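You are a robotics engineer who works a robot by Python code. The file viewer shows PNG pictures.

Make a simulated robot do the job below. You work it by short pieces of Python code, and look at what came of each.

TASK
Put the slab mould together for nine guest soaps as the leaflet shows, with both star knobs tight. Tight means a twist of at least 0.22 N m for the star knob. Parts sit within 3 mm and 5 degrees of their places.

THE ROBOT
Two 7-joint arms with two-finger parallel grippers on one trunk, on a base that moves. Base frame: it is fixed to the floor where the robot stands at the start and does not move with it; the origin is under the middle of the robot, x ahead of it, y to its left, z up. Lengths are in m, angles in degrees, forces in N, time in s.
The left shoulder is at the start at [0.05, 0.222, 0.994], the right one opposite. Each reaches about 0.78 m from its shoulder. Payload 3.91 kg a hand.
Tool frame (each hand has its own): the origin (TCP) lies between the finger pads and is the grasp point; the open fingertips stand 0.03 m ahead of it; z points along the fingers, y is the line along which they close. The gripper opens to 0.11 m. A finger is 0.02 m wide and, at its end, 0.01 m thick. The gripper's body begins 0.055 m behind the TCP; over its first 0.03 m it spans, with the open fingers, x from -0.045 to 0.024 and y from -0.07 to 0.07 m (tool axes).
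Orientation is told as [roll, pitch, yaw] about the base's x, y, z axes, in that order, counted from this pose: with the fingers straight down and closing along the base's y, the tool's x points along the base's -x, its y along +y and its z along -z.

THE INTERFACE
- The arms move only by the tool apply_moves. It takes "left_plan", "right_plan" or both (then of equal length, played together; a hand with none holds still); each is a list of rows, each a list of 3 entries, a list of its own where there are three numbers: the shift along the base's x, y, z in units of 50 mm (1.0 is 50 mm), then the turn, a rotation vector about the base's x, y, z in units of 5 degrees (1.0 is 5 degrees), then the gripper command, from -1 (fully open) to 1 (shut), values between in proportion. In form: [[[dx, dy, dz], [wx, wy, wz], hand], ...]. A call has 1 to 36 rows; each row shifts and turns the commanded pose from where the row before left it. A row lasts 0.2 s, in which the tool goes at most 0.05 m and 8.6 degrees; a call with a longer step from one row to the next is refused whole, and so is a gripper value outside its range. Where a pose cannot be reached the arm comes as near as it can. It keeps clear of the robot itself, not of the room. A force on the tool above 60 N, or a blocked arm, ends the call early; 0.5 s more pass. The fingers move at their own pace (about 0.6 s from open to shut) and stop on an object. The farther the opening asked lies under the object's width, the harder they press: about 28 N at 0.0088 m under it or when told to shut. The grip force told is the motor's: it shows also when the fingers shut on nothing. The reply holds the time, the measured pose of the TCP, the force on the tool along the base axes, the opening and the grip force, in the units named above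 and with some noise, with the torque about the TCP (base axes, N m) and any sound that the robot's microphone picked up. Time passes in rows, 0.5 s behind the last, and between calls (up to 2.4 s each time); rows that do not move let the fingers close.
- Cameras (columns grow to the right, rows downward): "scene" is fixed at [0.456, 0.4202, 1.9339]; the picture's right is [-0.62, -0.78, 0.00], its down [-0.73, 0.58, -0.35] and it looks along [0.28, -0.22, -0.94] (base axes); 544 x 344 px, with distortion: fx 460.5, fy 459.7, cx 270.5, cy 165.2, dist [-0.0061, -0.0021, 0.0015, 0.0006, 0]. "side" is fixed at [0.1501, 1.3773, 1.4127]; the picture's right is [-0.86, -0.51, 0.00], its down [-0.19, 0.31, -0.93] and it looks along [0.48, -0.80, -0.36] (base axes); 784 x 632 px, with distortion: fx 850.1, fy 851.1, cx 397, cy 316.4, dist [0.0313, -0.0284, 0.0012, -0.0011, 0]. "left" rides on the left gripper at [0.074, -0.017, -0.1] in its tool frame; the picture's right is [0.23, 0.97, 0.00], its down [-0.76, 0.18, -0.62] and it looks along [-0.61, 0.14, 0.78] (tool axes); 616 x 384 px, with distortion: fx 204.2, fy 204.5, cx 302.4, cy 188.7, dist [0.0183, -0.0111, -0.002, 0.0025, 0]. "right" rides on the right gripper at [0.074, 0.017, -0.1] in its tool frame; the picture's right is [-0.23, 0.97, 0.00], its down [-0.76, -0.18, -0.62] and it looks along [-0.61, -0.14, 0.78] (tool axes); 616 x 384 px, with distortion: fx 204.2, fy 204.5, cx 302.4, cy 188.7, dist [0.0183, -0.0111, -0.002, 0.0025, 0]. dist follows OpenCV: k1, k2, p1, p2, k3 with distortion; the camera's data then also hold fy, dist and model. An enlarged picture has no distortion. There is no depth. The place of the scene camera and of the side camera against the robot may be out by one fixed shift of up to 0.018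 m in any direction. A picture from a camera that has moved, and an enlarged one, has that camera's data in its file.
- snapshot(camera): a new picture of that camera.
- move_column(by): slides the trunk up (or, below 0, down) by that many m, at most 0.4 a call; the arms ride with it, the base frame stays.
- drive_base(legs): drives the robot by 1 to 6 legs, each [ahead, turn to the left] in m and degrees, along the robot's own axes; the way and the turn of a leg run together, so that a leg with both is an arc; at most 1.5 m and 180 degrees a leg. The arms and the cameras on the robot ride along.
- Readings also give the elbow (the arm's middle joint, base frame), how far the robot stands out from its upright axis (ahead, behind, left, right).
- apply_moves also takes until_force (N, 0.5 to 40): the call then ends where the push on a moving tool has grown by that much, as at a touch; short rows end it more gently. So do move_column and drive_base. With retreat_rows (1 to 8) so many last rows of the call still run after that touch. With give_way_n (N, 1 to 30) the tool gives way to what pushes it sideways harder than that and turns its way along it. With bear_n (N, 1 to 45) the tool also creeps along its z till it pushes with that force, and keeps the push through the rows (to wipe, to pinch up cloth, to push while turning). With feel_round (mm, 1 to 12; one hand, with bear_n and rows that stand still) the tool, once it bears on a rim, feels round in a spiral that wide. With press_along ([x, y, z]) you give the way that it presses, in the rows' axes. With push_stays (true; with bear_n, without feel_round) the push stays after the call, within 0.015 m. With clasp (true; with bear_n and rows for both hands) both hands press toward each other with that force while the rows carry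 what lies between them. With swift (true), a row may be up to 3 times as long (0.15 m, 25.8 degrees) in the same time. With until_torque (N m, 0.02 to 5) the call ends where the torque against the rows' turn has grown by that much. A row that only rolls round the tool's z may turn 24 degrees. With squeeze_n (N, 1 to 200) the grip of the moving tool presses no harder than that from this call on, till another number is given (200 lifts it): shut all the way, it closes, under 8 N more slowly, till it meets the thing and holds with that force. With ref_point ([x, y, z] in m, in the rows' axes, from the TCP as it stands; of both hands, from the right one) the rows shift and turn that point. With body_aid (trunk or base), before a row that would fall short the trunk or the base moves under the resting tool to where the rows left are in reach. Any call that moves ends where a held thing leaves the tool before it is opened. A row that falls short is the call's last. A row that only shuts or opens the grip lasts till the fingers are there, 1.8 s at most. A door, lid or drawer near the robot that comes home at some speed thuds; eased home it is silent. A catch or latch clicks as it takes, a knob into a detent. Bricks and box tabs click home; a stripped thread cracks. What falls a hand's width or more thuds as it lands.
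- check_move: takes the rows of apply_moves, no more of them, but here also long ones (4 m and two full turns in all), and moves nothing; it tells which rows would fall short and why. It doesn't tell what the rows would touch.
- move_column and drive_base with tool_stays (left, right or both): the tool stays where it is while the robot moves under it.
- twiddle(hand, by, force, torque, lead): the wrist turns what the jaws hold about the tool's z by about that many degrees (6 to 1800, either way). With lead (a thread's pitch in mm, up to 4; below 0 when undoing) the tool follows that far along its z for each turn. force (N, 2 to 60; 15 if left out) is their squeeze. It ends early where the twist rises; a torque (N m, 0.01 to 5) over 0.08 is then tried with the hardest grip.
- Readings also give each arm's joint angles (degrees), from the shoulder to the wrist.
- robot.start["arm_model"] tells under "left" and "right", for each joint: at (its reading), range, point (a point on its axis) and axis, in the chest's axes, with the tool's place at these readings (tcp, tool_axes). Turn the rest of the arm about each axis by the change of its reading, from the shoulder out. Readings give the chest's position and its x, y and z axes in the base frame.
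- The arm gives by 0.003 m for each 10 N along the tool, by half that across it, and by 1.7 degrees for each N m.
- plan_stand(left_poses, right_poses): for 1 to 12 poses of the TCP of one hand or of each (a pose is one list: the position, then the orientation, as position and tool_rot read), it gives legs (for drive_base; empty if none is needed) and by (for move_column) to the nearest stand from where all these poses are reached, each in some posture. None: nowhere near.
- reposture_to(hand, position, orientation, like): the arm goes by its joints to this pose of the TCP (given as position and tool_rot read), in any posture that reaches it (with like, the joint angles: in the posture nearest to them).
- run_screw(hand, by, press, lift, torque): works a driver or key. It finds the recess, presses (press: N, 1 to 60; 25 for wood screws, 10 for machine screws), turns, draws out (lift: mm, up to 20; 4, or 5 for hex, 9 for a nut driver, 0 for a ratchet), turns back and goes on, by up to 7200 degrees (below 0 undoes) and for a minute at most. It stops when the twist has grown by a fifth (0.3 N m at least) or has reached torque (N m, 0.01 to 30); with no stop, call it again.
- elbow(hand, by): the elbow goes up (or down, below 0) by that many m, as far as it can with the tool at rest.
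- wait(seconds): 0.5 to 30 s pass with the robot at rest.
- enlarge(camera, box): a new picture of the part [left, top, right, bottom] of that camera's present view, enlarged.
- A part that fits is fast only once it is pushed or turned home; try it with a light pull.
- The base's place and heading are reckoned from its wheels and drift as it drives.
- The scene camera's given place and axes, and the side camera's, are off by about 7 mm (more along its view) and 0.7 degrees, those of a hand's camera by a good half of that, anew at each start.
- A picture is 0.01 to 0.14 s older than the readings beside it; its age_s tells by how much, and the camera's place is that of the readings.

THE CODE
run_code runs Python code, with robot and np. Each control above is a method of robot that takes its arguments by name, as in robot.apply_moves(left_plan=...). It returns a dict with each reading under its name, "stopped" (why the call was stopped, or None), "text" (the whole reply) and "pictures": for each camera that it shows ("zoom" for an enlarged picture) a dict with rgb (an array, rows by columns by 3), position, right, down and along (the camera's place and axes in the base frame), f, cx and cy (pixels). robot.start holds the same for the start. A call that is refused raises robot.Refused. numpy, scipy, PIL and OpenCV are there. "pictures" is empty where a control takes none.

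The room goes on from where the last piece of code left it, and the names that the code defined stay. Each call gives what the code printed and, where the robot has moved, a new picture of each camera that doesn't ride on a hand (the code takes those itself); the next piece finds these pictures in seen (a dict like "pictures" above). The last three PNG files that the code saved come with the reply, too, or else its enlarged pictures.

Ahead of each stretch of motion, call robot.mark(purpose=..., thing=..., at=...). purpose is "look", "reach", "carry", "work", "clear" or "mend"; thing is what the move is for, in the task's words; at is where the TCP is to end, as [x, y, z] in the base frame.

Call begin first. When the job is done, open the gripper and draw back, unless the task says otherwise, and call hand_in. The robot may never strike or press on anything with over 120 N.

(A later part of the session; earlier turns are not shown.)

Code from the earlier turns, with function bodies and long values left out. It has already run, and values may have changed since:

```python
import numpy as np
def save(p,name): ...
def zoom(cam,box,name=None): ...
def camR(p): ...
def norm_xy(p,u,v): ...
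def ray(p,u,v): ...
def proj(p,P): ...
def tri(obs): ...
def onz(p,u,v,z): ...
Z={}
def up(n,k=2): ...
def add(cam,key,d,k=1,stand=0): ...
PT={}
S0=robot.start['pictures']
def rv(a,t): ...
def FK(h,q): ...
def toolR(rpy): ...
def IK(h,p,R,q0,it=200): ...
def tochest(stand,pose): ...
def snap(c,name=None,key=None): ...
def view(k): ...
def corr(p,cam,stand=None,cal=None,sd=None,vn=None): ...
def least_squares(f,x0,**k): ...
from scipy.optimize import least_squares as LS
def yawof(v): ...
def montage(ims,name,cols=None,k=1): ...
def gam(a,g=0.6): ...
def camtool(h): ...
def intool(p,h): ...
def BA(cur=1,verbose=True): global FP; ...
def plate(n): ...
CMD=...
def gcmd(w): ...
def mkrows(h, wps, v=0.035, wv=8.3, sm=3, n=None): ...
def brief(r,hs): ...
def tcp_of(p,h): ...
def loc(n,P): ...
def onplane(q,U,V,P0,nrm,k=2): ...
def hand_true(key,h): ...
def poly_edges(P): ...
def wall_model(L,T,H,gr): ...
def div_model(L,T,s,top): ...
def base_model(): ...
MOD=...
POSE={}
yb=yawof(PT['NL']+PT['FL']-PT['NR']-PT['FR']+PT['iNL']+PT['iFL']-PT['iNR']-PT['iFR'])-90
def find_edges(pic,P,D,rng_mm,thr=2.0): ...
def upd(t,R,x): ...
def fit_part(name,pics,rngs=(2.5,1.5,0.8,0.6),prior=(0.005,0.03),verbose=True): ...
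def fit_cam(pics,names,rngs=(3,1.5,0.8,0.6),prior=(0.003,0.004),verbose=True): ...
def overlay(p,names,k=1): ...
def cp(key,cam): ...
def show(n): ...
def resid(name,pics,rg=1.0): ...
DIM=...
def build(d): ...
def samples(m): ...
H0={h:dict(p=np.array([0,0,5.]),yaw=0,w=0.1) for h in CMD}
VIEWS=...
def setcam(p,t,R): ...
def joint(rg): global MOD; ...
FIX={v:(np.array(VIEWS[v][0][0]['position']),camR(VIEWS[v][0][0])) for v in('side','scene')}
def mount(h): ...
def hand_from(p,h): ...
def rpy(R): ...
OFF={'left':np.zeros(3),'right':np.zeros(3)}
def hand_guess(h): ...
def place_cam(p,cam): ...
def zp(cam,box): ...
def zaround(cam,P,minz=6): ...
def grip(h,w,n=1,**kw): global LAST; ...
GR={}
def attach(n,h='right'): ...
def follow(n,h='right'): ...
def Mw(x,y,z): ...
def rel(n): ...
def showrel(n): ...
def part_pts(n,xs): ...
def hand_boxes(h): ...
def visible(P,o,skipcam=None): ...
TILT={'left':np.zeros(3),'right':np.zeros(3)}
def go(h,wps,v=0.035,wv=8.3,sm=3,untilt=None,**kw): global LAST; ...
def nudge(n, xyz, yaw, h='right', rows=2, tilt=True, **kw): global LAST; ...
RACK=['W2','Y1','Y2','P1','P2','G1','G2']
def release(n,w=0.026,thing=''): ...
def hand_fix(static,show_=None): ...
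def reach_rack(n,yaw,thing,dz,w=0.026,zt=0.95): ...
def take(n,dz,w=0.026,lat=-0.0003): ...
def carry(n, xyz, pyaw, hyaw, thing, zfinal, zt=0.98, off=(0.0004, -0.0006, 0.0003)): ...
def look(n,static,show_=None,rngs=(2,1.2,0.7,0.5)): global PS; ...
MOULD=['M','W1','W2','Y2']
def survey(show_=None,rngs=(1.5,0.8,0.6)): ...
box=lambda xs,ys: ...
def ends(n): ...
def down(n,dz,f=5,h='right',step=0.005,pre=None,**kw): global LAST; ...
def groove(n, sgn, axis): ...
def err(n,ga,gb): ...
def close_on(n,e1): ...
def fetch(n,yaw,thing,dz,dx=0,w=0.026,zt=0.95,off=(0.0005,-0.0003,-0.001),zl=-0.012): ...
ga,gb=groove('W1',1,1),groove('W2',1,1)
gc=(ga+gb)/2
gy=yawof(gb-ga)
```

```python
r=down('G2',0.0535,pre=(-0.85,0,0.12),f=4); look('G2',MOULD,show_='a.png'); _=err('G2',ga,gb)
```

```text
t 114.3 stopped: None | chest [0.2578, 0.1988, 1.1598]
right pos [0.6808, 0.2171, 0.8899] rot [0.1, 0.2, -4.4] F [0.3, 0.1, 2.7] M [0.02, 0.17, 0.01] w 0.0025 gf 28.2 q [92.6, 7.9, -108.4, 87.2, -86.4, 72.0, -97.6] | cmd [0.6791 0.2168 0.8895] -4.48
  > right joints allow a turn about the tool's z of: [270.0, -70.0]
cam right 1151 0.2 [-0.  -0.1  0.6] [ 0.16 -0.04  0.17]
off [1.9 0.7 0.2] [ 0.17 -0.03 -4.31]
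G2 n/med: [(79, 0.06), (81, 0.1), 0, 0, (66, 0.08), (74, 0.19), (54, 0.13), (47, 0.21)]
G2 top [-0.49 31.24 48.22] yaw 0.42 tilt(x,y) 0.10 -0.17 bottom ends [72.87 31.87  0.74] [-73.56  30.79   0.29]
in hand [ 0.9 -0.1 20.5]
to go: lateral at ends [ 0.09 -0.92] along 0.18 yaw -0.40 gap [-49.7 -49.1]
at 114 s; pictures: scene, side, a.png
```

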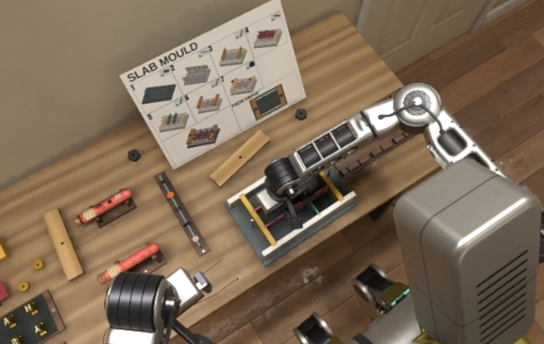

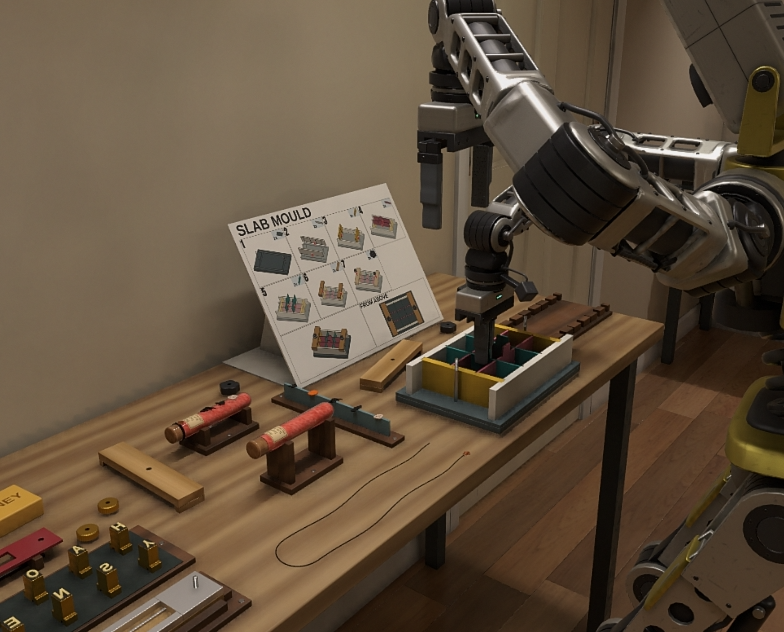

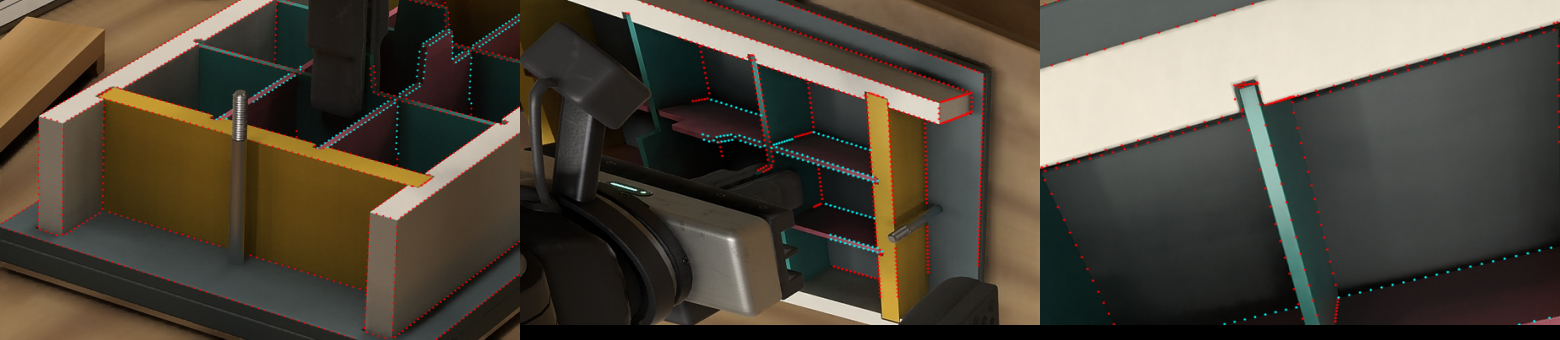

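```python
MOULD.append('G2')
sd=place_cam(seen['side'],'side'); sc=place_cam(seen['scene'],'scene')
def ony(p,u,v,y):
    o,d=ray(p,u,v); return o+d*(y-o[1])/d[1]
for uv in [(728,435),(760,380),(765,350),(730,335),(735,485),(690,545),(625,580),(640,615)]: print(uv,ony(sd,*uv,0.1),ony(sd,*uv,0.2),ony(sd,*uv,0.32))
print('knee',tri([(sc,372,283),(sd,645,578)]))
for n in ['B1h','B2h','KL','KR','sLtop','sRtop']: print(n,PT[n])
print('table edge',onz(sc,457,153,0.8),onz(sc,175,337,0.8))
a=zp('side',[415,300,480,350]); b=zp('side',[200,365,260,410]); c_=zp('scene',[275,98,325,130]); d_=zp('scene',[110,140,160,170])
KZ=[a,b,c_,d_]
montage([gam(a['rgb'][200:440,250:560],0.5),gam(b['rgb'][200:440,250:560],0.5),gam(c_['rgb'][50:290,120:430],0.5),gam(d_['rgb'][50:290,120:430],0.5)],'a.png',2,2)
```

```text
(728, 435) [0.3088 0.1    0.775 ] [0.2956 0.2    0.8259] [0.2797 0.32   0.8869]
(760, 380) [0.2762 0.1    0.878 ] [0.2655 0.2    0.9208] [0.2526 0.32   0.9722]
(765, 350) [0.2761 0.1    0.9271] [0.2654 0.2    0.9661] [0.2526 0.32   1.0129]
(730, 335) [0.3274 0.1    0.9403] [0.3127 0.2    0.9783] [0.2951 0.32   1.0238]
(735, 485) [0.2874 0.1    0.6915] [0.2759 0.2    0.7488] [0.262  0.32   0.8176]
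(690, 545) [0.3417 0.1    0.5575] [0.3259 0.2    0.6253] [0.3069 0.32   0.7067]
(625, 580) [0.4417 0.1    0.4458] [0.4181 0.2    0.5223] [0.3898 0.32   0.6141]
(640, 615) [0.4088 0.1    0.3838] [0.3878 0.2    0.4651] [0.3625 0.32   0.5627]
knee (array([0.3999, 0.0766, 0.4502]), [0.0127, 0.0127])
B1h [0.8585 0.2112 0.8212]
B2h [0.9502 0.6946 0.8215]
KL [1.0443 0.4288 0.8163]
KR [ 0.8601 -0.0002  0.8162]
sLtop [0.6872 0.3    0.8951]
sRtop [0.6692 0.073  0.8952]
table edge [ 0.5123 -0.2584  0.8   ] [0.598  0.6006 0.8   ]
at 114 s; pictures: a.png
```

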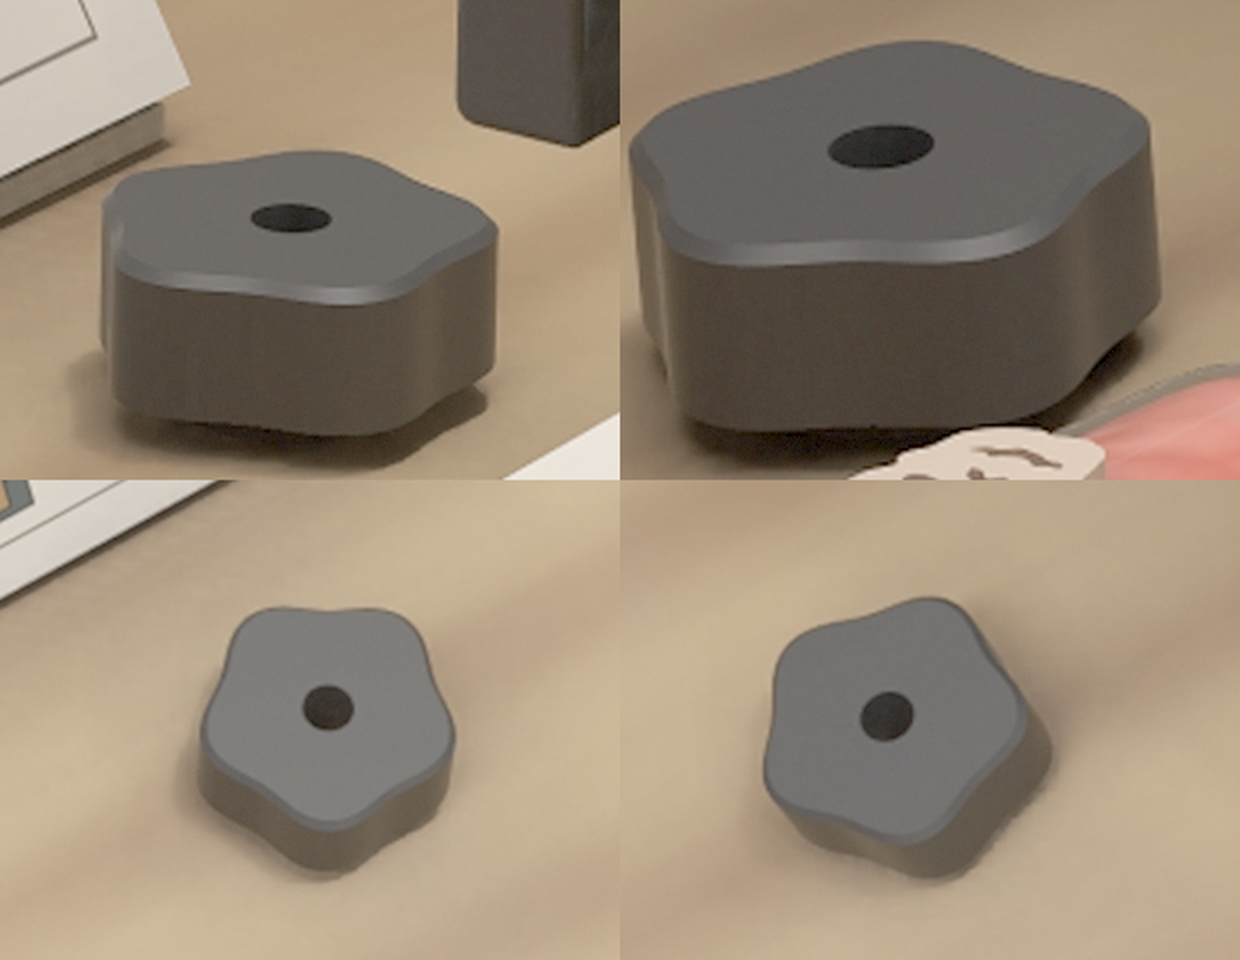

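```python
release('G2',w=0.02,thing="second cross divider of the slab mould")
p0=CMD['right']['p']; y0=CMD['right']['yaw']
robot.mark(purpose="reach",thing="first clamp bar of the slab mould",at=[0.8585,0.2112,0.841])
r=go('right',[(p0+[0,0,0.03],y0,0.02,0.018),(p0+[0,0,0.06],y0,0.02,0.03),([0.70,0.24,1.0],-67.5,0.06)])
r=robot.drive_base(legs=[[0.01,48],[0.098,0],[0.05,-63],[0.022,0]]); LAST=r; print(r['text'])
snap('left',key='l3_a');snap('right',key='r3_a'); montage([Z['l3_a']['rgb'],Z['r3_a']['rgb']],'a.png')
```

```text
t 114.9 stopped: None | chest [0.2579, 0.1989, 1.1597]
right pos [0.6799, 0.2177, 0.8885] rot [0.1, 0.3, -4.4] F [-0.7, 0.2, 0.4] M [-0.02, -0.02, -0.01] w 0.0207 gf 0.0 q [92.4, 7.9, -108.4, 87.1, -86.3, 72.0, -97.8] | cmd [0.6791 0.2168 0.8895] -4.48
  > right joints allow a turn about the tool's z of: [270.0, -70.0]
t 117.9 stopped: None | chest [0.2579, 0.1989, 1.1602]
right pos [0.7, 0.2402, 0.9984] rot [0.1, 0.0, -67.7] F [0.3, -0.5, 0.2] M [0.0, 0.02, 0.03] w 0.0589 gf 0.0 q [104.5, 3.9, -103.6, 79.9, -73.4, 80.5, -39.9] | cmd [0.7  0.24 1.  ] -67.5
  > right joints allow a turn about the tool's z of: [240.0, -130.0]
time_s: 124.8
left_position: [0.798, 0.4983, 1.2118]
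left_tool_rot: [0.0, -0.1, -16.9]
left_contact_force: [-0.1, 0.0, 0.1]
left_moment: [0.02, -0.01, 0.0]
left_gripper_width: 0.1099
left_grasp_force: 0.1
left_joint angles: [150.4, 66.9, -112.7, 107.9, -57.2, 114.5, -136.3]
left_elbow: [0.6565, 0.7148, 1.2729]
right_position: [0.8331, 0.1949, 0.9984]
right_tool_rot: [0.1, 0.0, -84.2]
right_contact_force: [0.9, 0.4, 0.4]
right_moment: [-0.02, 0.01, -0.01]
right_gripper_width: 0.0589
right_grasp_force: 0.1
right_joint angles: [104.4, 3.9, -103.5, 79.8, -73.4, 80.6, -40.0]
right_elbow: [0.6588, -0.029, 1.2286]
trunk travel left (down, up): [-0.402, 0.081]
robot x, y, heading: [0.398, 0.2789, -17.2]
stands out: [0.503, 0.293, 0.556, 0.293]
chest position: [0.3958, 0.2836, 1.1598]
chest axes: [[0.9563, -0.2924, 0.0003], [0.2924, 0.9563, 0.0], [-0.0003, 0.0001, 1.0]]
at 125 s; pictures: scene, side, a.png
```

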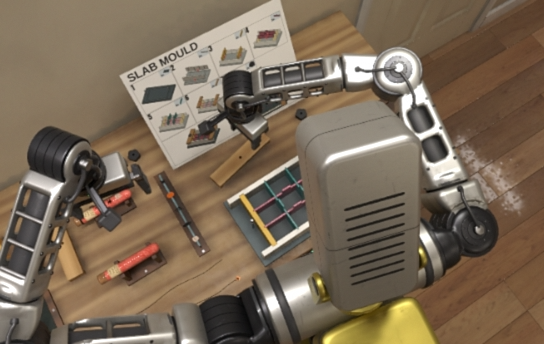

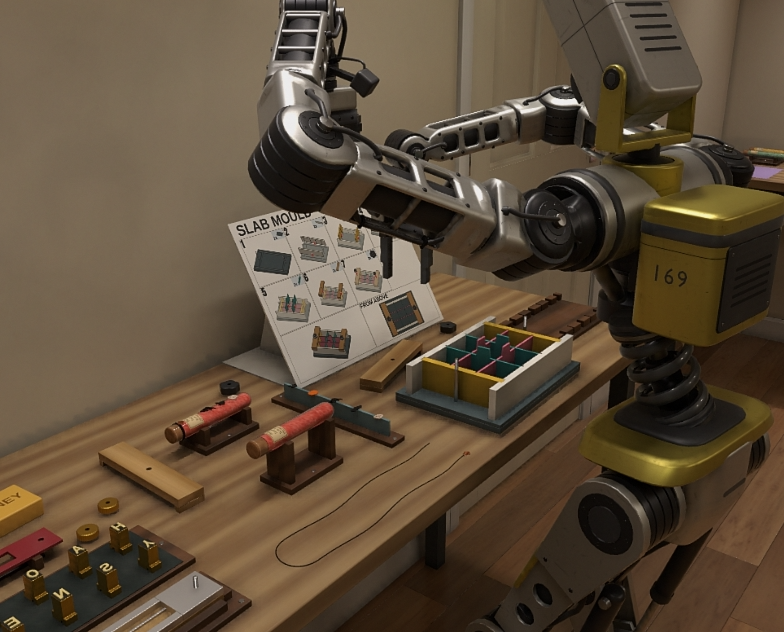

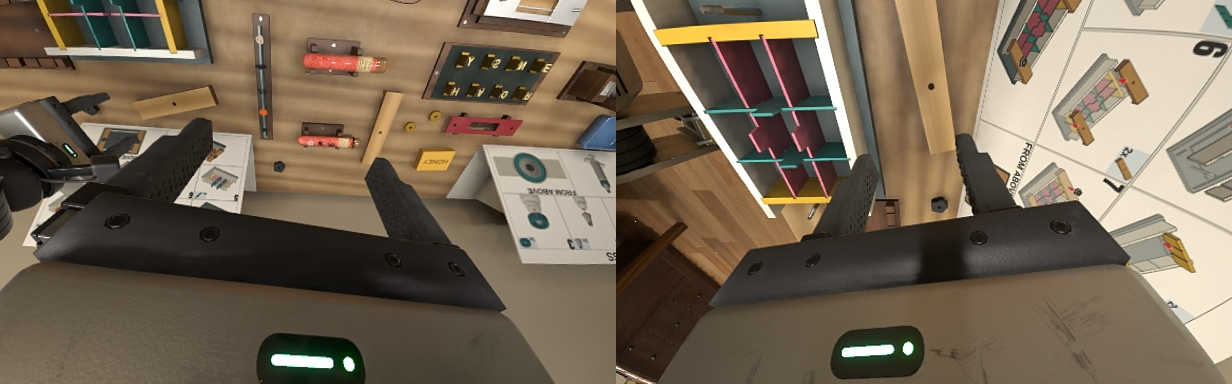

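```python
FIX.pop('left',None)
for h,w in(('left',0.11),('right',0.06)):
    CMD[h]=dict(p=np.array(LAST[h+'_position']),yaw=LAST[h+'_tool_rot'][2],w=w); OFF[h]=np.zeros(3)
p=place_cam(Z['r3_a'],'right'); OFF['right']=PT['B1h']-onz(p,315,86.5,0.8212); print(OFF['right'],PT['KR']-onz(p,324,206,0.8162))
p=place_cam(Z['l3_a'],'left'); OFF['left']=PT['B1h']-onz(p,174,103,0.8212); print(OFF['left'],PT['B2h']-onz(p,382,134,0.8212))
def bar_model(L,W,T,F,H,r):
    pts=[(-L,0),(L,0),(L,-H),(F,-H),(F,-T),(-F,-T),(-F,-H),(-L,-H)]
    E=poly_edges([(x,W,z) for x,z in pts])+poly_edges([(x,-W,z) for x,z in pts])+[(np.array([x,-W,z]),np.array([x,W,z])) for x,z in pts]
    E+=poly_edges([(r*np.cos(a),r*np.sin(a),0) for a in np.arange(24)*np.pi/12])
    return dict(E=[(a/1000,b/1000) for a,b in E],B=np.array([((-L,-W,-T),(L,W,0)),((F,-W,-H),(L,W,0)),((-L,-W,-H),(-F,W,0))],float)/1000)
BD=np.array([93,20,12,83.5,21,4.2]); MOD['B']=bar_model(*BD)
POSE['B1']=(PT['B1h'].copy(),rv([0,0,1],np.radians(yawof(PT['B1c']+PT['B1d']-PT['B1a']-PT['B1b']))))
POSE['B2']=(PT['B2h'].copy(),rv([0,0,1],np.radians(yawof(PT['B2a']+PT['B2b']-PT['B2c']-PT['B2d']))))
pr=[zp('right',[0,0,340,212]),zp('right',[220,0,420,160]),zp('right',[270,170,373,234])]; fit_cam(pr,MOULD,rngs=(4,3,2,1.2,0.7,0.5),prior=(0.01,0.02)); tr,Rr=hand_from(pr[0],'right'); print(tr,rpy(Rr))
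pl=[zp('left',[30,0,240,131]),zp('left',[320,80,460,170]),zp('left',[228,135,331,199])]; fit_cam(pl,MOULD+['B1','B2'],rngs=(5,4,3,2,1.2,0.7),prior=(0.01,0.02)); tl,Rl=hand_from(pl[0],'left'); print(tl,rpy(Rl))
def bar_pts(n): t,R=POSE[n]; return np.array([t+R@[x,y,z] for x in(-.095,.095) for y in(-.022,.022) for z in(0,-.022)])
BP={'B1':[place_cam(Z['si_b1'],'side'),place_cam(Z['sc_b1'],'scene'),pr[1]],'B2':[zaround('side',bar_pts('B2')),place_cam(Z['sc_b2'],'scene')]}
sv={h:dict(CMD[h]) for h in CMD}; CMD.update(H0)
for rg in(2,1.2,0.7,0.6):
    m=MOD['B']; S,D=samples(m); M=[]
    for n in BP:
        t,R=POSE[n]; P=t+S@R.T
        for p in BP[n]:
            v=np.where(visible(P,np.array(p['position'])))[0]; e,nn,ok,w=find_edges(p,P[v],(D@R.T)[v],rg); M.append((n,p,v[ok],e[ok],nn[ok],w[ok]))
    def res(x):
        E=np.array(bar_model(*(BD+1000*x[12:]))['E'])[m['I']]; S2=E[:,0]*(1-m['F'][:,None])+E[:,1]*m['F'][:,None]; o=[]
        for n,p,i,e,nn,w in M:
            t,R=upd(*POSE[n],x[:6] if n=='B1' else x[6:12]); o.append(w*((proj(p,t+S2[i]@R.T)-e)*nn).sum(1))
        return np.concatenate(o+[x*100])
    s=LS(res,np.zeros(18),x_scale=1e-3,loss='cauchy',f_scale=max(0.4,rg*0.7)); BD=BD+1000*s.x[12:]; POSE['B1']=upd(*POSE['B1'],s.x[:6]); POSE['B2']=upd(*POSE['B2'],s.x[6:12]); MOD['B']=bar_model(*BD)
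print(BD,np.median(np.abs(s.fun))); show('B1');show('B2')
montage([overlay(BP['B2'][0],['B2'])[120:505,:],overlay(pr[1],['B1']+MOULD)],'a.png')
CMD.update(sv)
fit_cam(pl,MOULD+['B1','B2'],rngs=(1.2,0.7),prior=(0.01,0.02)); tl,Rl=hand_from(pl[0],'left'); print(tl,rpy(Rl))
sd=place_cam(seen['side'],'side'); print('hip',[ony(sd,*uv,y).round(3).tolist() for uv,y in [((582,450),0.33),((582,450),0.40),((625,400),0.2)]])
```

```text
[ 0.0057  0.0036 -0.    ] [ 0.0068 -0.0001 -0.    ]
[ 0.008   0.0025 -0.    ] [-0.0044 -0.0008  0.0003]
cam right 1643 0.15 [-1.8  0.6  0.8] [-0.02 -0.19  0.83]
[0.8384 0.199  0.9992] [  0.1879  -0.0454 -83.3656]
cam left 1512 0.25 [-8.3 -1.5 -0.7] [-0.01 -0.27  0.79]
[0.7982 0.5003 1.2114] [  0.0704  -0.2566 -16.1095]
[93.1057 19.8802 11.6979 83.3226 20.604   3.7472] 0.18698497572725215
B1 [858.5 211.3 820.9] [ -0.23   0.12 -82.23]
B2 [950.  694.6 821.2] [-0.18  0.02 -9.32]
cam left 1541 0.2 [0.2 0.1 0. ] [-0.    0.04  0.02]
[0.7984 0.5004 1.2113] [  0.0549  -0.2167 -16.09  ]
hip [[0.468, 0.33, 0.813], [0.446, 0.4, 0.854], [0.448, 0.2, 0.843]]
at 125 s; pictures: a.png
```

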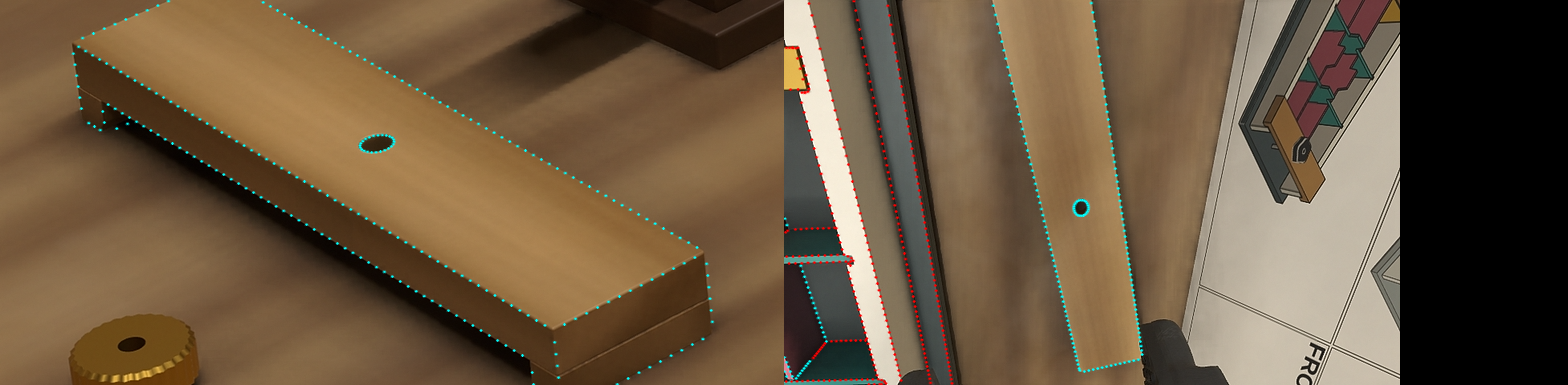

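```python
DEL=0.8; RZ=rv([0,0,1],np.radians(DEL)); TW=((tr-RZ@np.array(LAST['right_position']))+(tl-RZ@np.array(LAST['left_position'])))/2; TW[2]=0; print(TW)
def W2R(p): return (RZ.T@(np.array(p)-TW))
def R2W(p): return RZ@np.array(p)+TW
CMD['right']=dict(p=tr-[0.0005,0,-0.0005],yaw=rpy(Rr)[2]+0.1,w=0.06); CMD['left']=dict(p=tl.copy(),yaw=rpy(Rl)[2]+0.1,w=0.11)
for h in CMD: OFF[h]=np.zeros(3)
def rot_rows(rows): return [[(RZ.T@np.array(a)).tolist(),(RZ.T@np.array(b)).tolist(),g] for a,b,g in rows]
def play(plans,check=False,**kw):
    global LAST
    a={h+'_plan':rot_rows(r_) for h,r_ in plans.items()}
    if check:
        c=robot.check_move(**a)['text']; assert 'every row' in c,c
    LAST=robot.apply_moves(**a,**kw); return LAST
def brief(r,hs):
    print('t',r['time_s'],'stopped:',r['stopped'],'| chest z',r['chest position'][2])
    for h in hs: print(h,'pos',R2W(r[h+'_position']),'rot',r[h+'_tool_rot'],'F',r[h+'_contact_force'],'M',r[h+'_moment'],'w',r[h+'_gripper_width'],'gf',r[h+'_grasp_force'],'q',np.round(r[h+'_joint angles']).astype(int),'| cmd',CMD[h]['p'],round(CMD[h]['yaw'],2))
    for l in r['text'].split('\n'):
        if not l.startswith(('time_s','left_','right_','trunk travel','robot x','stands out','chest ','left joints allow','right joints allow','stopped in')): print('  >',l)
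def go2(W,check=True,**kw):
    R_={h:mkrows(h,w) for h,w in W.items()}; n=max(len(r_[0]) for r_ in R_.values()); R_={h:mkrows(h,w,n=n) for h,w in W.items()}
    r=play({h:r_[0] for h,r_ in R_.items()},check=check,**kw)
    for h in W:
        end=R_[h][1]
        if 'held' in CMD[h] and end['w']==0: end['held']=CMD[h]['held']
        CMD[h]=end
        if r['stopped']: CMD[h]['p']=R2W(r[h+'_position'])
    brief(r,list(W)); return r
def mark(purpose,thing,p): robot.mark(purpose=purpose,thing=thing,at=np.round(W2R(p),4).tolist())
def hand_fix(h,static,show_=None,rngs=(3,2,1.2,0.7,0.5)):
    pr=[zp(h,[0,0,340,212]),zp(h,[276,0,616,212]),zp(h,[210,100,390,212])]
    fit_cam(pr,static,rngs=rngs,prior=(0.003,0.002)); t,R=hand_from(pr[0],h); OFF[h]=t-CMD[h]['p']; print(h,'hand',t,np.round(rpy(R),2),'off',np.round(1000*OFF[h],1))
    if show_: montage([overlay(p,static) for p in pr[:2]],show_)
    return t,R,pr
P_=lambda k,c,U,V:(place_cam(Z[k],c) if c in FIX else VIEWS[view(k)][0][1],(U+.5)/2-.5,(V+.5)/2-.5)
STUD={'L':tri([P_('sc_base2','scene',448.5,329.5),P_('r1_b','right',964,170),P_('l1_b','left',890,541)]),'R':tri([P_('sc_r1','scene',328,603),P_('r1_b','right',329,283),P_('si_r1','side',668,678)])}
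for k in STUD: print(k,STUD[k],1000*POSE['M'][1].T@(STUD[k][0]-POSE['M'][0]))
mark("reach","both clamp bars of the slab mould",POSE['B1'][0]+[0,0,0.02])
b1,b2=POSE['B1'][0],POSE['B2'][0]
r=go2({'right':[(b1+[0,0,0.10],-82.23,0.058),(b1+[0,0,0.046],-82.23,0.058,0.02)],'left':[(b2+[0,0,0.14],170.68,0.058),(b2+[0,0,0.046],170.68,0.058,0.022)]})
tr,Rr,pr=hand_fix('right',MOULD+['B1'],'a.png'); tl,Rl,pl=hand_fix('left',['B2'],'b.png')
```

```text
[ 0.0078 -0.0083  0.    ]
L (array([0.6871, 0.2999, 0.8948]), [0.0003, 0.0, 0.0002]) [ -0.0382 113.9086  73.7881]
R (array([0.6692, 0.073 , 0.8948]), [0.0003, 0.0002, 0.0001]) [   0.2173 -113.701    73.8124]
t 131.1 stopped: None | chest z 1.1594
right pos [0.8586 0.2114 0.8654] rot [0.0, 0.0, -83.3] F [-0.3, 0.2, 1.0] M [0.0, -0.02, 0.04] w 0.0589 gf 0.1 q [  90   -3 -111   68  -82   70  -44] | cmd [0.8585 0.2113 0.8669] -82.23
left pos [0.9488 0.6962 0.8688] rot [0.0, -0.2, 170.0] F [0.7, 0.2, -0.2] M [-0.02, -0.02, 0.02] w 0.0571 gf 0.0 q [ 101   74 -126   71  -78   67    1] | cmd [0.95   0.6946 0.8672] 170.68
cam right 315 0.18 [ 1.5 -0.  -0.8] [ 0.09  0.07 -0.31]
right hand [0.8595 0.2115 0.866 ] [ -0.05   0.09 -82.54] off [ 1.   0.2 -0.9]
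cam left 291 0.19 [-0.1  0.4  1.9] [0.02 0.08 0.18]
left hand [0.9497 0.6949 0.8692] [ -0.01  -0.09 170.86] off [-0.3  0.2  2. ]
at 131 s; pictures: scene, side, a.png, b.png
```

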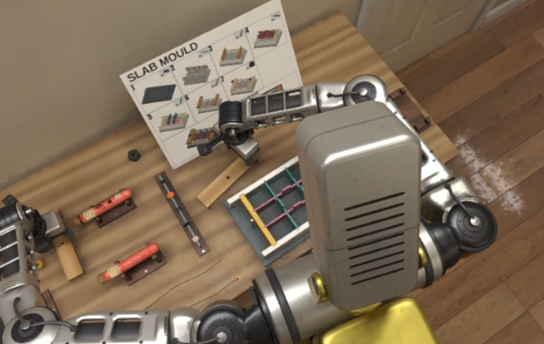

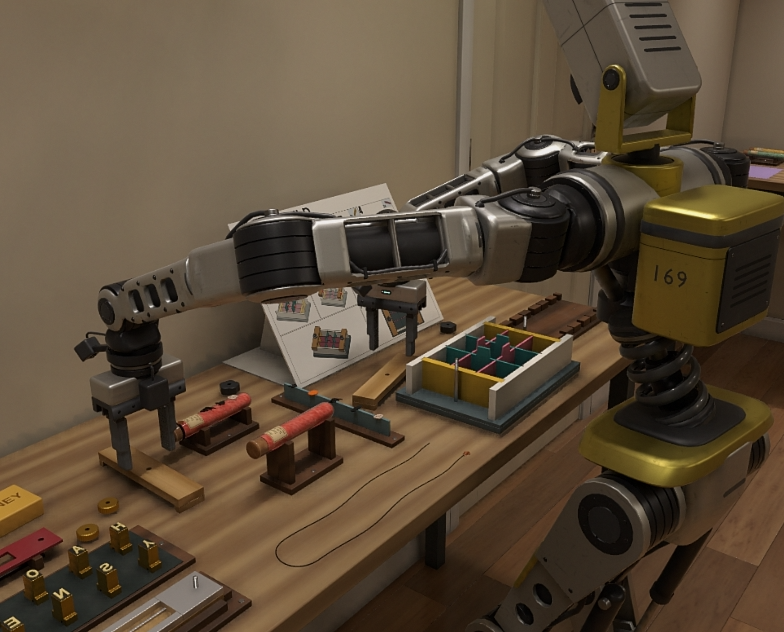

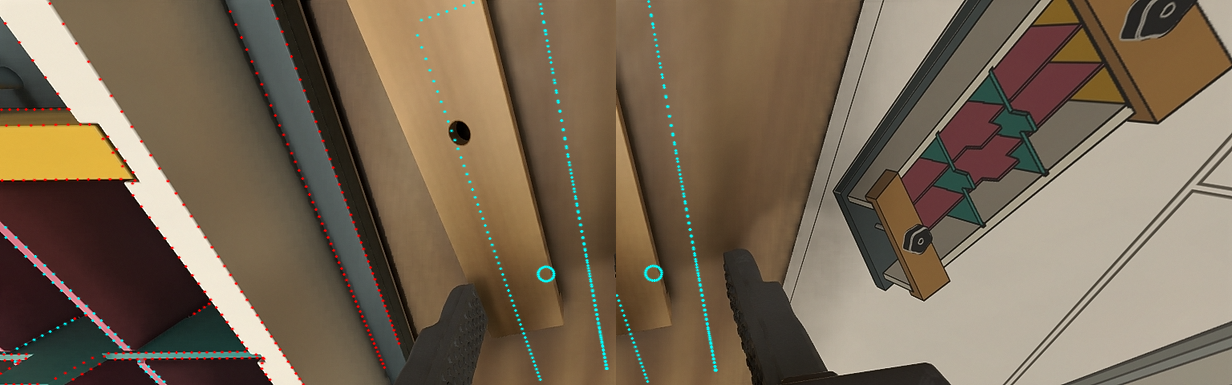

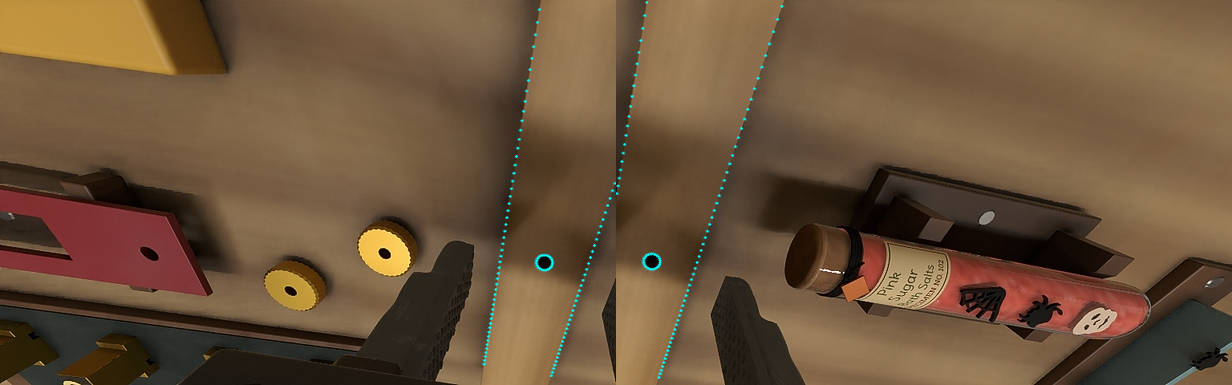

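```python
old=POSE['B1']; h_=onz(pr[0],459.5,133,0.8209); a_=onz(pr[0],486,0,0.8209); b_=onz(pr[0],563,325,0.8209); print(h_,yawof(b_-a_))
POSE['B1']=(h_,rv([0,0,1],np.radians(yawof(b_-a_))))
tr,Rr,pr=hand_fix('right',MOULD)
ps=[zaround('side',bar_pts('B1')),zaround('scene',bar_pts('B1'))]
fit_part('B1',ps+pr[:1]); show('B1'); print('moved',POSE['B1'][0]-old[0])
d_=np.abs(seen['side']['rgb'].astype(float)-S0['side']['rgb']).max(2)
montage([overlay(ps[0],['B1']+MOULD),np.repeat(np.clip(d_*4,0,255)[:,:,None],3,2)],'a.png')
```

```text
[0.8331 0.2705 0.8209] -83.29832393080872
cam right 294 0.17 [ 0.5 -0.1  0.1] [ 0.08  0.06 -0.29]
right hand [0.8595 0.2115 0.8661] [ -0.05   0.09 -82.52] off [ 1.   0.2 -0.8]
B1 n/med: [(213, 0.11), (214, 0.22), (147, 0.18)]
B1 [833.  270.5 821.1] [ -0.2    0.06 -82.39]
moved [-0.0255  0.0592  0.0002]
at 131 s; pictures: a.png
```

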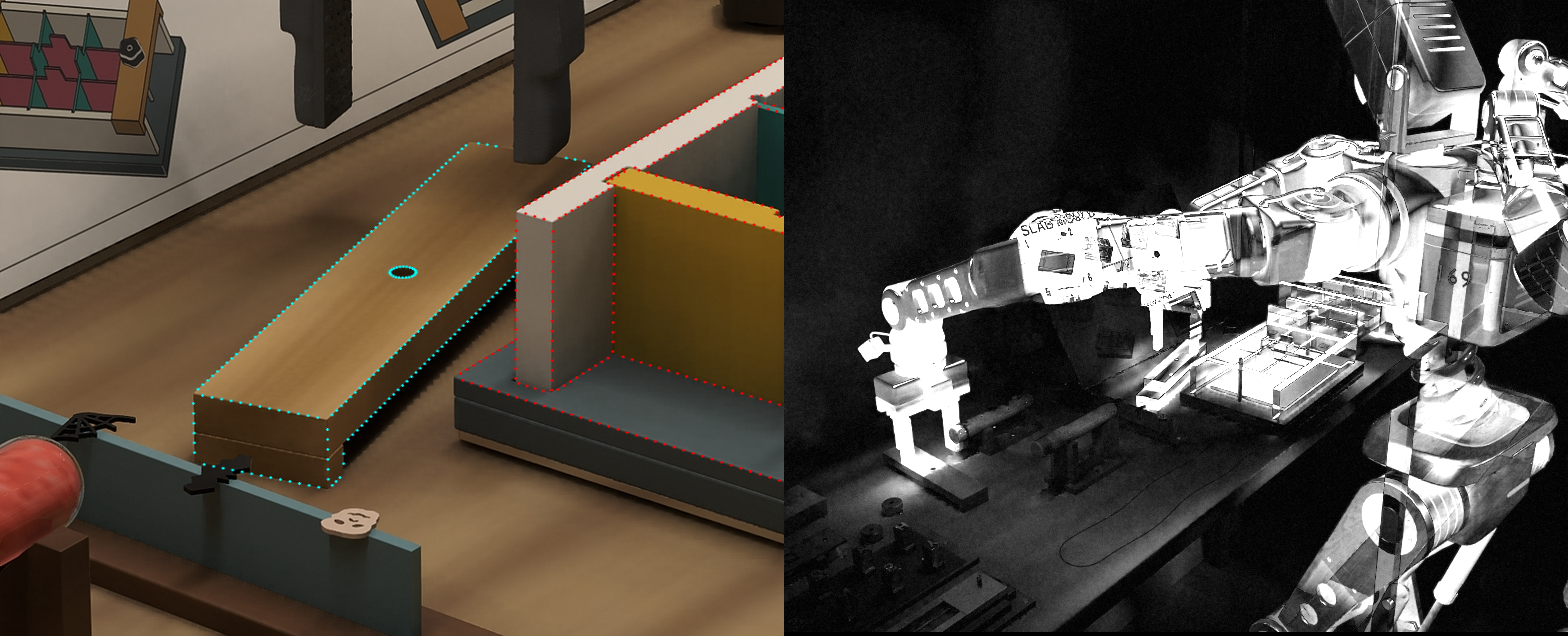

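```python
b1=POSE['B1'][0]+[0,0,0.020]-OFF['right']; b2=POSE['B2'][0]+[0,0,0.020]-OFF['left']*[1,1,0.7]
mark("reach","both clamp bars of the slab mould",b1)
r=go2({'right':[(b1+[0,0,0.028],-82.2,0.056,0.03),(b1+[0,0,0.016],-82.2,0.056,0.008),(b1,-82.2,0.056,0.012)],'left':[(b2,170.6,0.058)]})
tr,Rr,pr=hand_fix('right',MOULD+['B1']); tl,Rl,pl=hand_fix('left',['B2'])
for n,t in(('B1',tr),('B2',tl)): print(n,1000*POSE[n][1].T@(t-POSE[n][0]))
montage([overlay(pr[0],MOULD+['B1']),overlay(pl[1],['B2'])],'a.png')
```

```text
t 132.9 stopped: None | chest z 1.1593
right pos [0.8324 0.2709 0.8416] rot [0.1, -0.1, -83.3] F [-0.9, 0.4, 0.0] M [0.02, -0.03, 0.02] w 0.056 gf 0.1 q [  87  -11 -112   67  -84   69  -37] | cmd [0.832  0.2702 0.8419] -82.2
left pos [0.9513 0.6961 0.8405] rot [0.0, -0.2, 170.0] F [-0.3, -0.7, -0.5] M [0.02, -0.03, -0.03] w 0.0571 gf 0.0 q [  96   72 -126   68  -76   63    0] | cmd [0.9503 0.6944 0.8398] 170.6
cam right 589 0.26 [-0.4 -0.1  1.1] [-0.03  0.01 -0.33]
right hand [0.8322 0.2703 0.8423] [ -0.01  -0.03 -82.53] off [0.2 0.1 0.4]
cam left 243 0.21 [ 0.5  0.3 -0.4] [0.02 0.02 0.24]
left hand [0.9505 0.6946 0.8415] [ -0.02  -0.03 170.84] off [0.2 0.3 1.7]
B1 [-0.005  -0.8958 21.1785]
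B2 [ 0.458   0.04   20.2512]
at 133 s; pictures: scene, side, a.png
```

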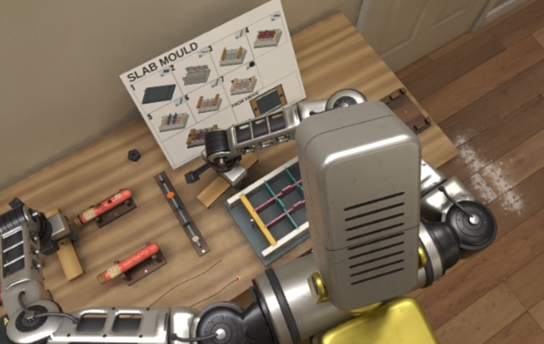

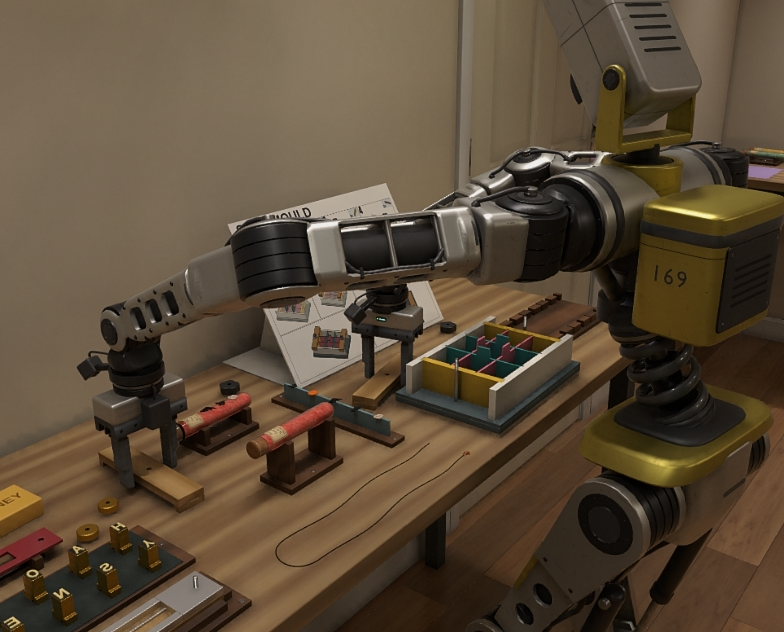

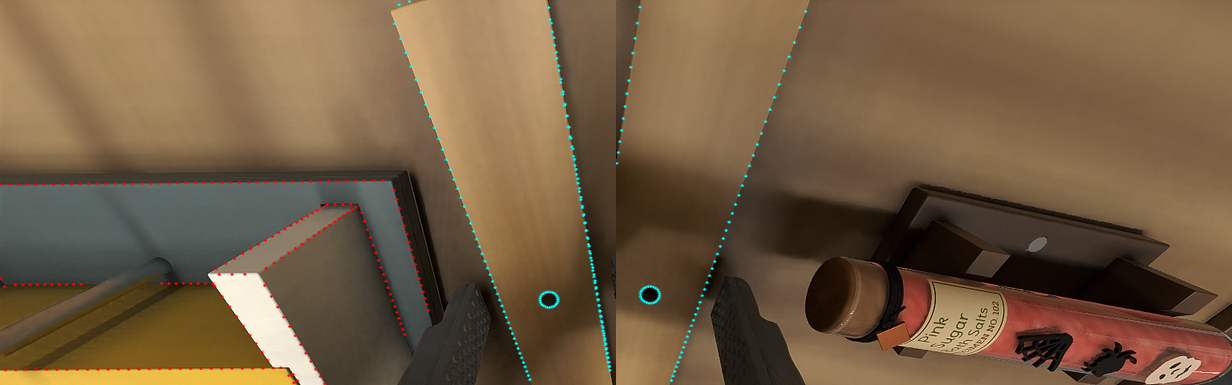

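```python
print('tube',tri([(place_cam(S0['scene'],'scene'),130,262),(place_cam(S0['side'],'side'),292,428)]))
def grip2(Wd,n=1,**kw):
    r=play({h:[[[0,0,0],[0,0,0],gcmd(w)]]*n for h,w in Wd.items()},**kw)
    for h,w in Wd.items():
        CMD[h]['w']=w
        if w==0: CMD[h]['held']=r[h+'_gripper_width']
        else: CMD[h].pop('held',None)
    brief(r,list(Wd)); return r
def look_bar(n,h,static,show_='a.png'):
    th,Rh,pr=hand_fix(h,static); POSE[n]=(th+Rh@GR[n][0],Rh@GR[n][1])
    ps=[zaround('side',bar_pts(n)),zaround('scene',bar_pts(n))]
    use=ps[:1] if h=='right' else ps
    fit_part(n,use+pr,rngs=(2,1.2,0.7,0.5)); GR[n]=(Rh.T@(POSE[n][0]-th),Rh.T@POSE[n][1]); t,R=rel(n)
    print(n,'top',np.round(t,2),'hole bottom',np.round(t-R[:,2]*11.7,2),'yaw %.2f'%yawof(R[:,0]),'tilt %.2f %.2f'%(-np.degrees(R[1,2]),np.degrees(R[0,2])),'in hand',np.round(1000*GR[n][0],1))
    montage([overlay(ps[0],[n]+static)[125:510],overlay(pr[0 if h=='left' else 1],[n]+static)],show_); return t-R[:,2]*11.7,yawof(R[:,0])
r=grip2({'left':0,'right':0})
assert all(0.036<r[h+'_gripper_width']<0.042 for h in CMD)
attach('B1','right'); attach('B2','left')
OFF['right']=np.array([0.0007,0,0]); tg=Mw(0.1,-113.75,88.3)-toolR([0,0,yb])@GR['B1'][0]-OFF['right']
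pr_,pl_=CMD['right']['p'],CMD['left']['p']; yr,yl=CMD['right']['yaw'],CMD['left']['yaw']
mark("carry","first clamp bar of the slab mould",tg-[0,0,0.0266])
r=go2({'right':[(pr_+[0,0,0.015],yr,0,0.012),([pr_[0],pr_[1],0.965],yr,0,0.028),([tg[0],tg[1],0.965],yb+0.2,0,0.03),(tg+[0,0,0.012],yb+0.2,0,0.02),(tg,yb+0.2,0,0.008)],
       'left':[(pl_+[0,0,0.015],yl,0,0.012),([pl_[0],pl_[1],0.98],yl,0,0.028),([0.82,0.50,0.98],174,0)]})
follow('B1','right'); follow('B2','left')
hb,yw=look_bar('B1','right',MOULD)
```

```text
tube (array([0.7904, 0.5802, 0.874 ]), [0.0015, 0.0015])
t 133.9 stopped: None | chest z 1.1593
left pos [0.9513 0.696  0.8406] rot [-0.1, -0.1, 169.6] F [0.0, 1.0, 0.1] M [-0.01, -0.01, -0.05] w 0.0397 gf 28.0 q [  96   72 -126   68  -76   63   -1] | cmd [0.9503 0.6944 0.8398] 170.6
right pos [0.8324 0.2704 0.8436] rot [0.1, -0.1, -83.3] F [-0.2, -0.1, 0.1] M [0.0, 0.03, 0.05] w 0.0393 gf 27.9 q [  87  -11 -112   66  -84   69  -37] | cmd [0.832  0.2702 0.8419] -82.2
t 138.4 stopped: None | chest z 1.1598
right pos [0.6694 0.0728 0.9301] rot [0.2, 0.0, -5.3] F [-0.1, 0.3, -0.7] M [-0.02, 0.01, 0.04] w 0.0393 gf 28.3 q [ 100   41 -110  130  -92   75 -104] | cmd [0.6684 0.073  0.9305] -4.38
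left pos [0.82   0.5005 0.9812] rot [-0.1, 0.0, 173.2] F [0.6, -1.3, -1.2] M [-0.02, 0.01, -0.05] w 0.0397 gf 28.4 q [ 117   80 -117  124  -86   87   54] | cmd [0.82 0.5  0.98] 174.0
cam right 1220 0.21 [ 0.4  0.4 -0.1] [ 0.12 -0.3  -0.09]
right hand [0.6699 0.0734 0.9307] [ 0.15 -0.29 -4.47] off [1.5 0.5 0.3]
B1 n/med: [(212, 0.08), (104, 0.33), (75, 0.29), (60, 0.76)]
B1 top [   0.36 -113.29   87.66] hole bottom [   0.39 -113.38   75.96] yaw 0.15 tilt -0.45 -0.11 in hand [ 0.7 -0.2 22.1]
at 138 s; pictures: scene, side, a.png
```

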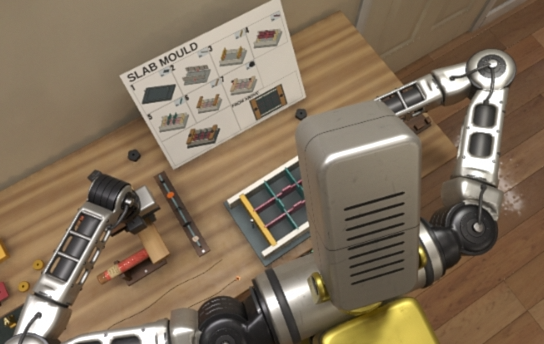

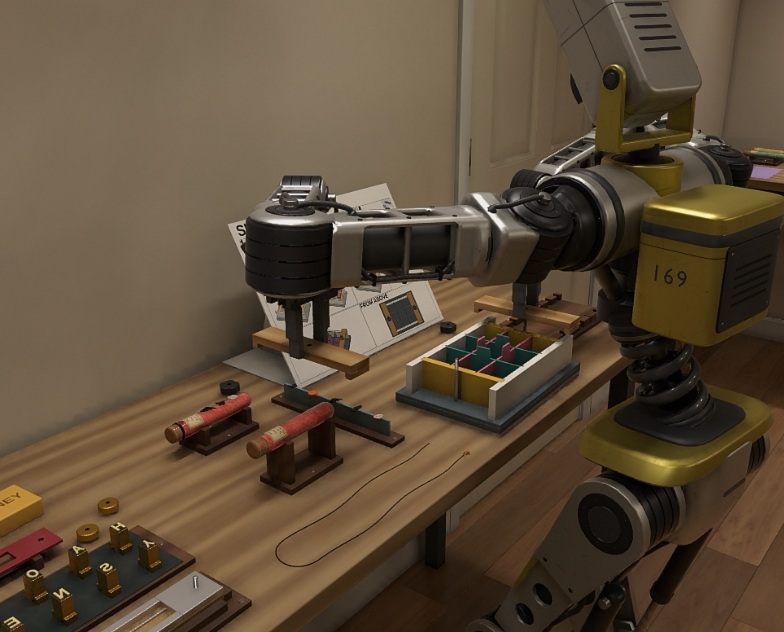

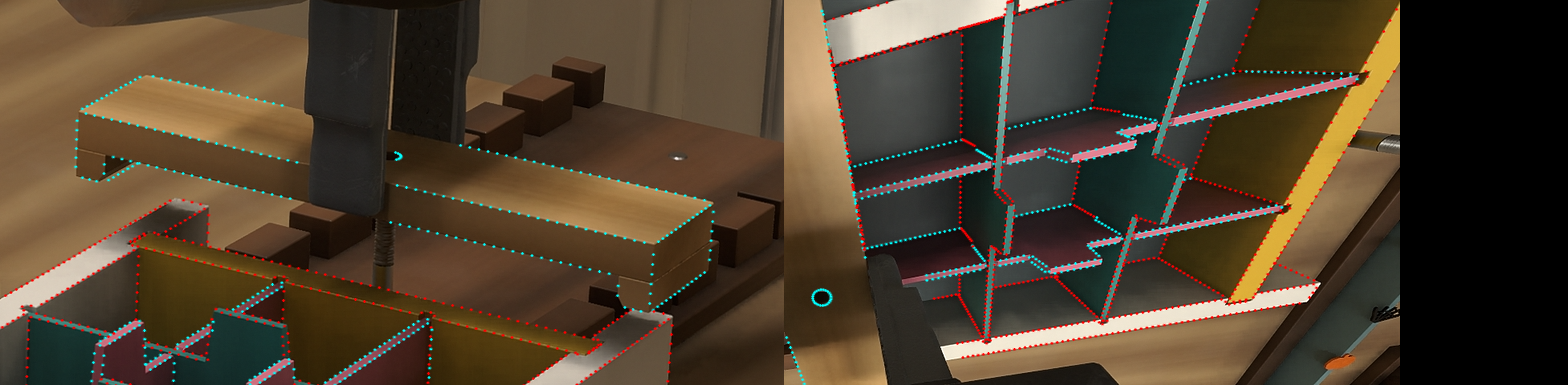

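```python
def down(n,dz,f=5,h='right',step=0.005,pre=None,**kw):
    rows=[]; d=np.array([0,0,-dz]); g=gcmd(CMD[h]['w']); rest=dz
    if pre is not None:
        d0=POSE['M'][1]@np.array([pre[0],pre[1],0])/1000; d[:2]=d0[:2]; d0[2]=-0.0007; wz=pre[2] if len(pre)>2 else 0
        rows+=[[(d0/0.05).tolist(),[0,0,wz/5],g],[[0,0,-0.0015/0.05],[0,0,0],g]]; rest-=0.0022; CMD[h]['yaw']+=wz
    k=max(1,int(np.ceil(rest/step))); rows+=[[[0,0,-rest/0.05/k],[0,0,0],g]]*k
    r=play({h:rows},until_force=f,**kw)
    if r['stopped']: d[2]=r[h+'_position'][2]-CMD[h]['p'][2]
    CMD[h]['p']=CMD[h]['p']+d
    if n: POSE[n]=(POSE[n][0]+d,POSE[n][1])
    brief(r,[h]); return r
r=down('B1',0.0268,pre=(-0.25,-0.35,0),f=5)
hb,yw=look_bar('B1','right',MOULD)
```

```text
t 140.1 stopped: None | chest z 1.1574
right pos [0.6685 0.0719 0.9036] rot [0.2, 0.0, -5.3] F [0.3, 0.2, 0.8] M [-0.02, -0.08, 0.01] w 0.0393 gf 28.0 q [  98   40 -113  129  -96   72 -103] | cmd [0.6681 0.0726 0.9037] -4.38
cam right 958 0.23 [-0.4  0.3  0.6] [ 0.12 -0.3  -0.12]
right hand [0.6697 0.0735 0.9048] [ 0.14 -0.29 -4.5 ] off [1.6 0.9 1.2]
B1 n/med: [(197, 0.15), (87, 0.43), (58, 0.29), (38, 0.48)]
B1 top [   0.03 -113.23   61.89] hole bottom [   0.02 -113.3    50.19] yaw 0.05 tilt -0.36 0.07 in hand [ 0.8 -0.1 22. ]
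at 140 s; pictures: scene, side, a.png
```

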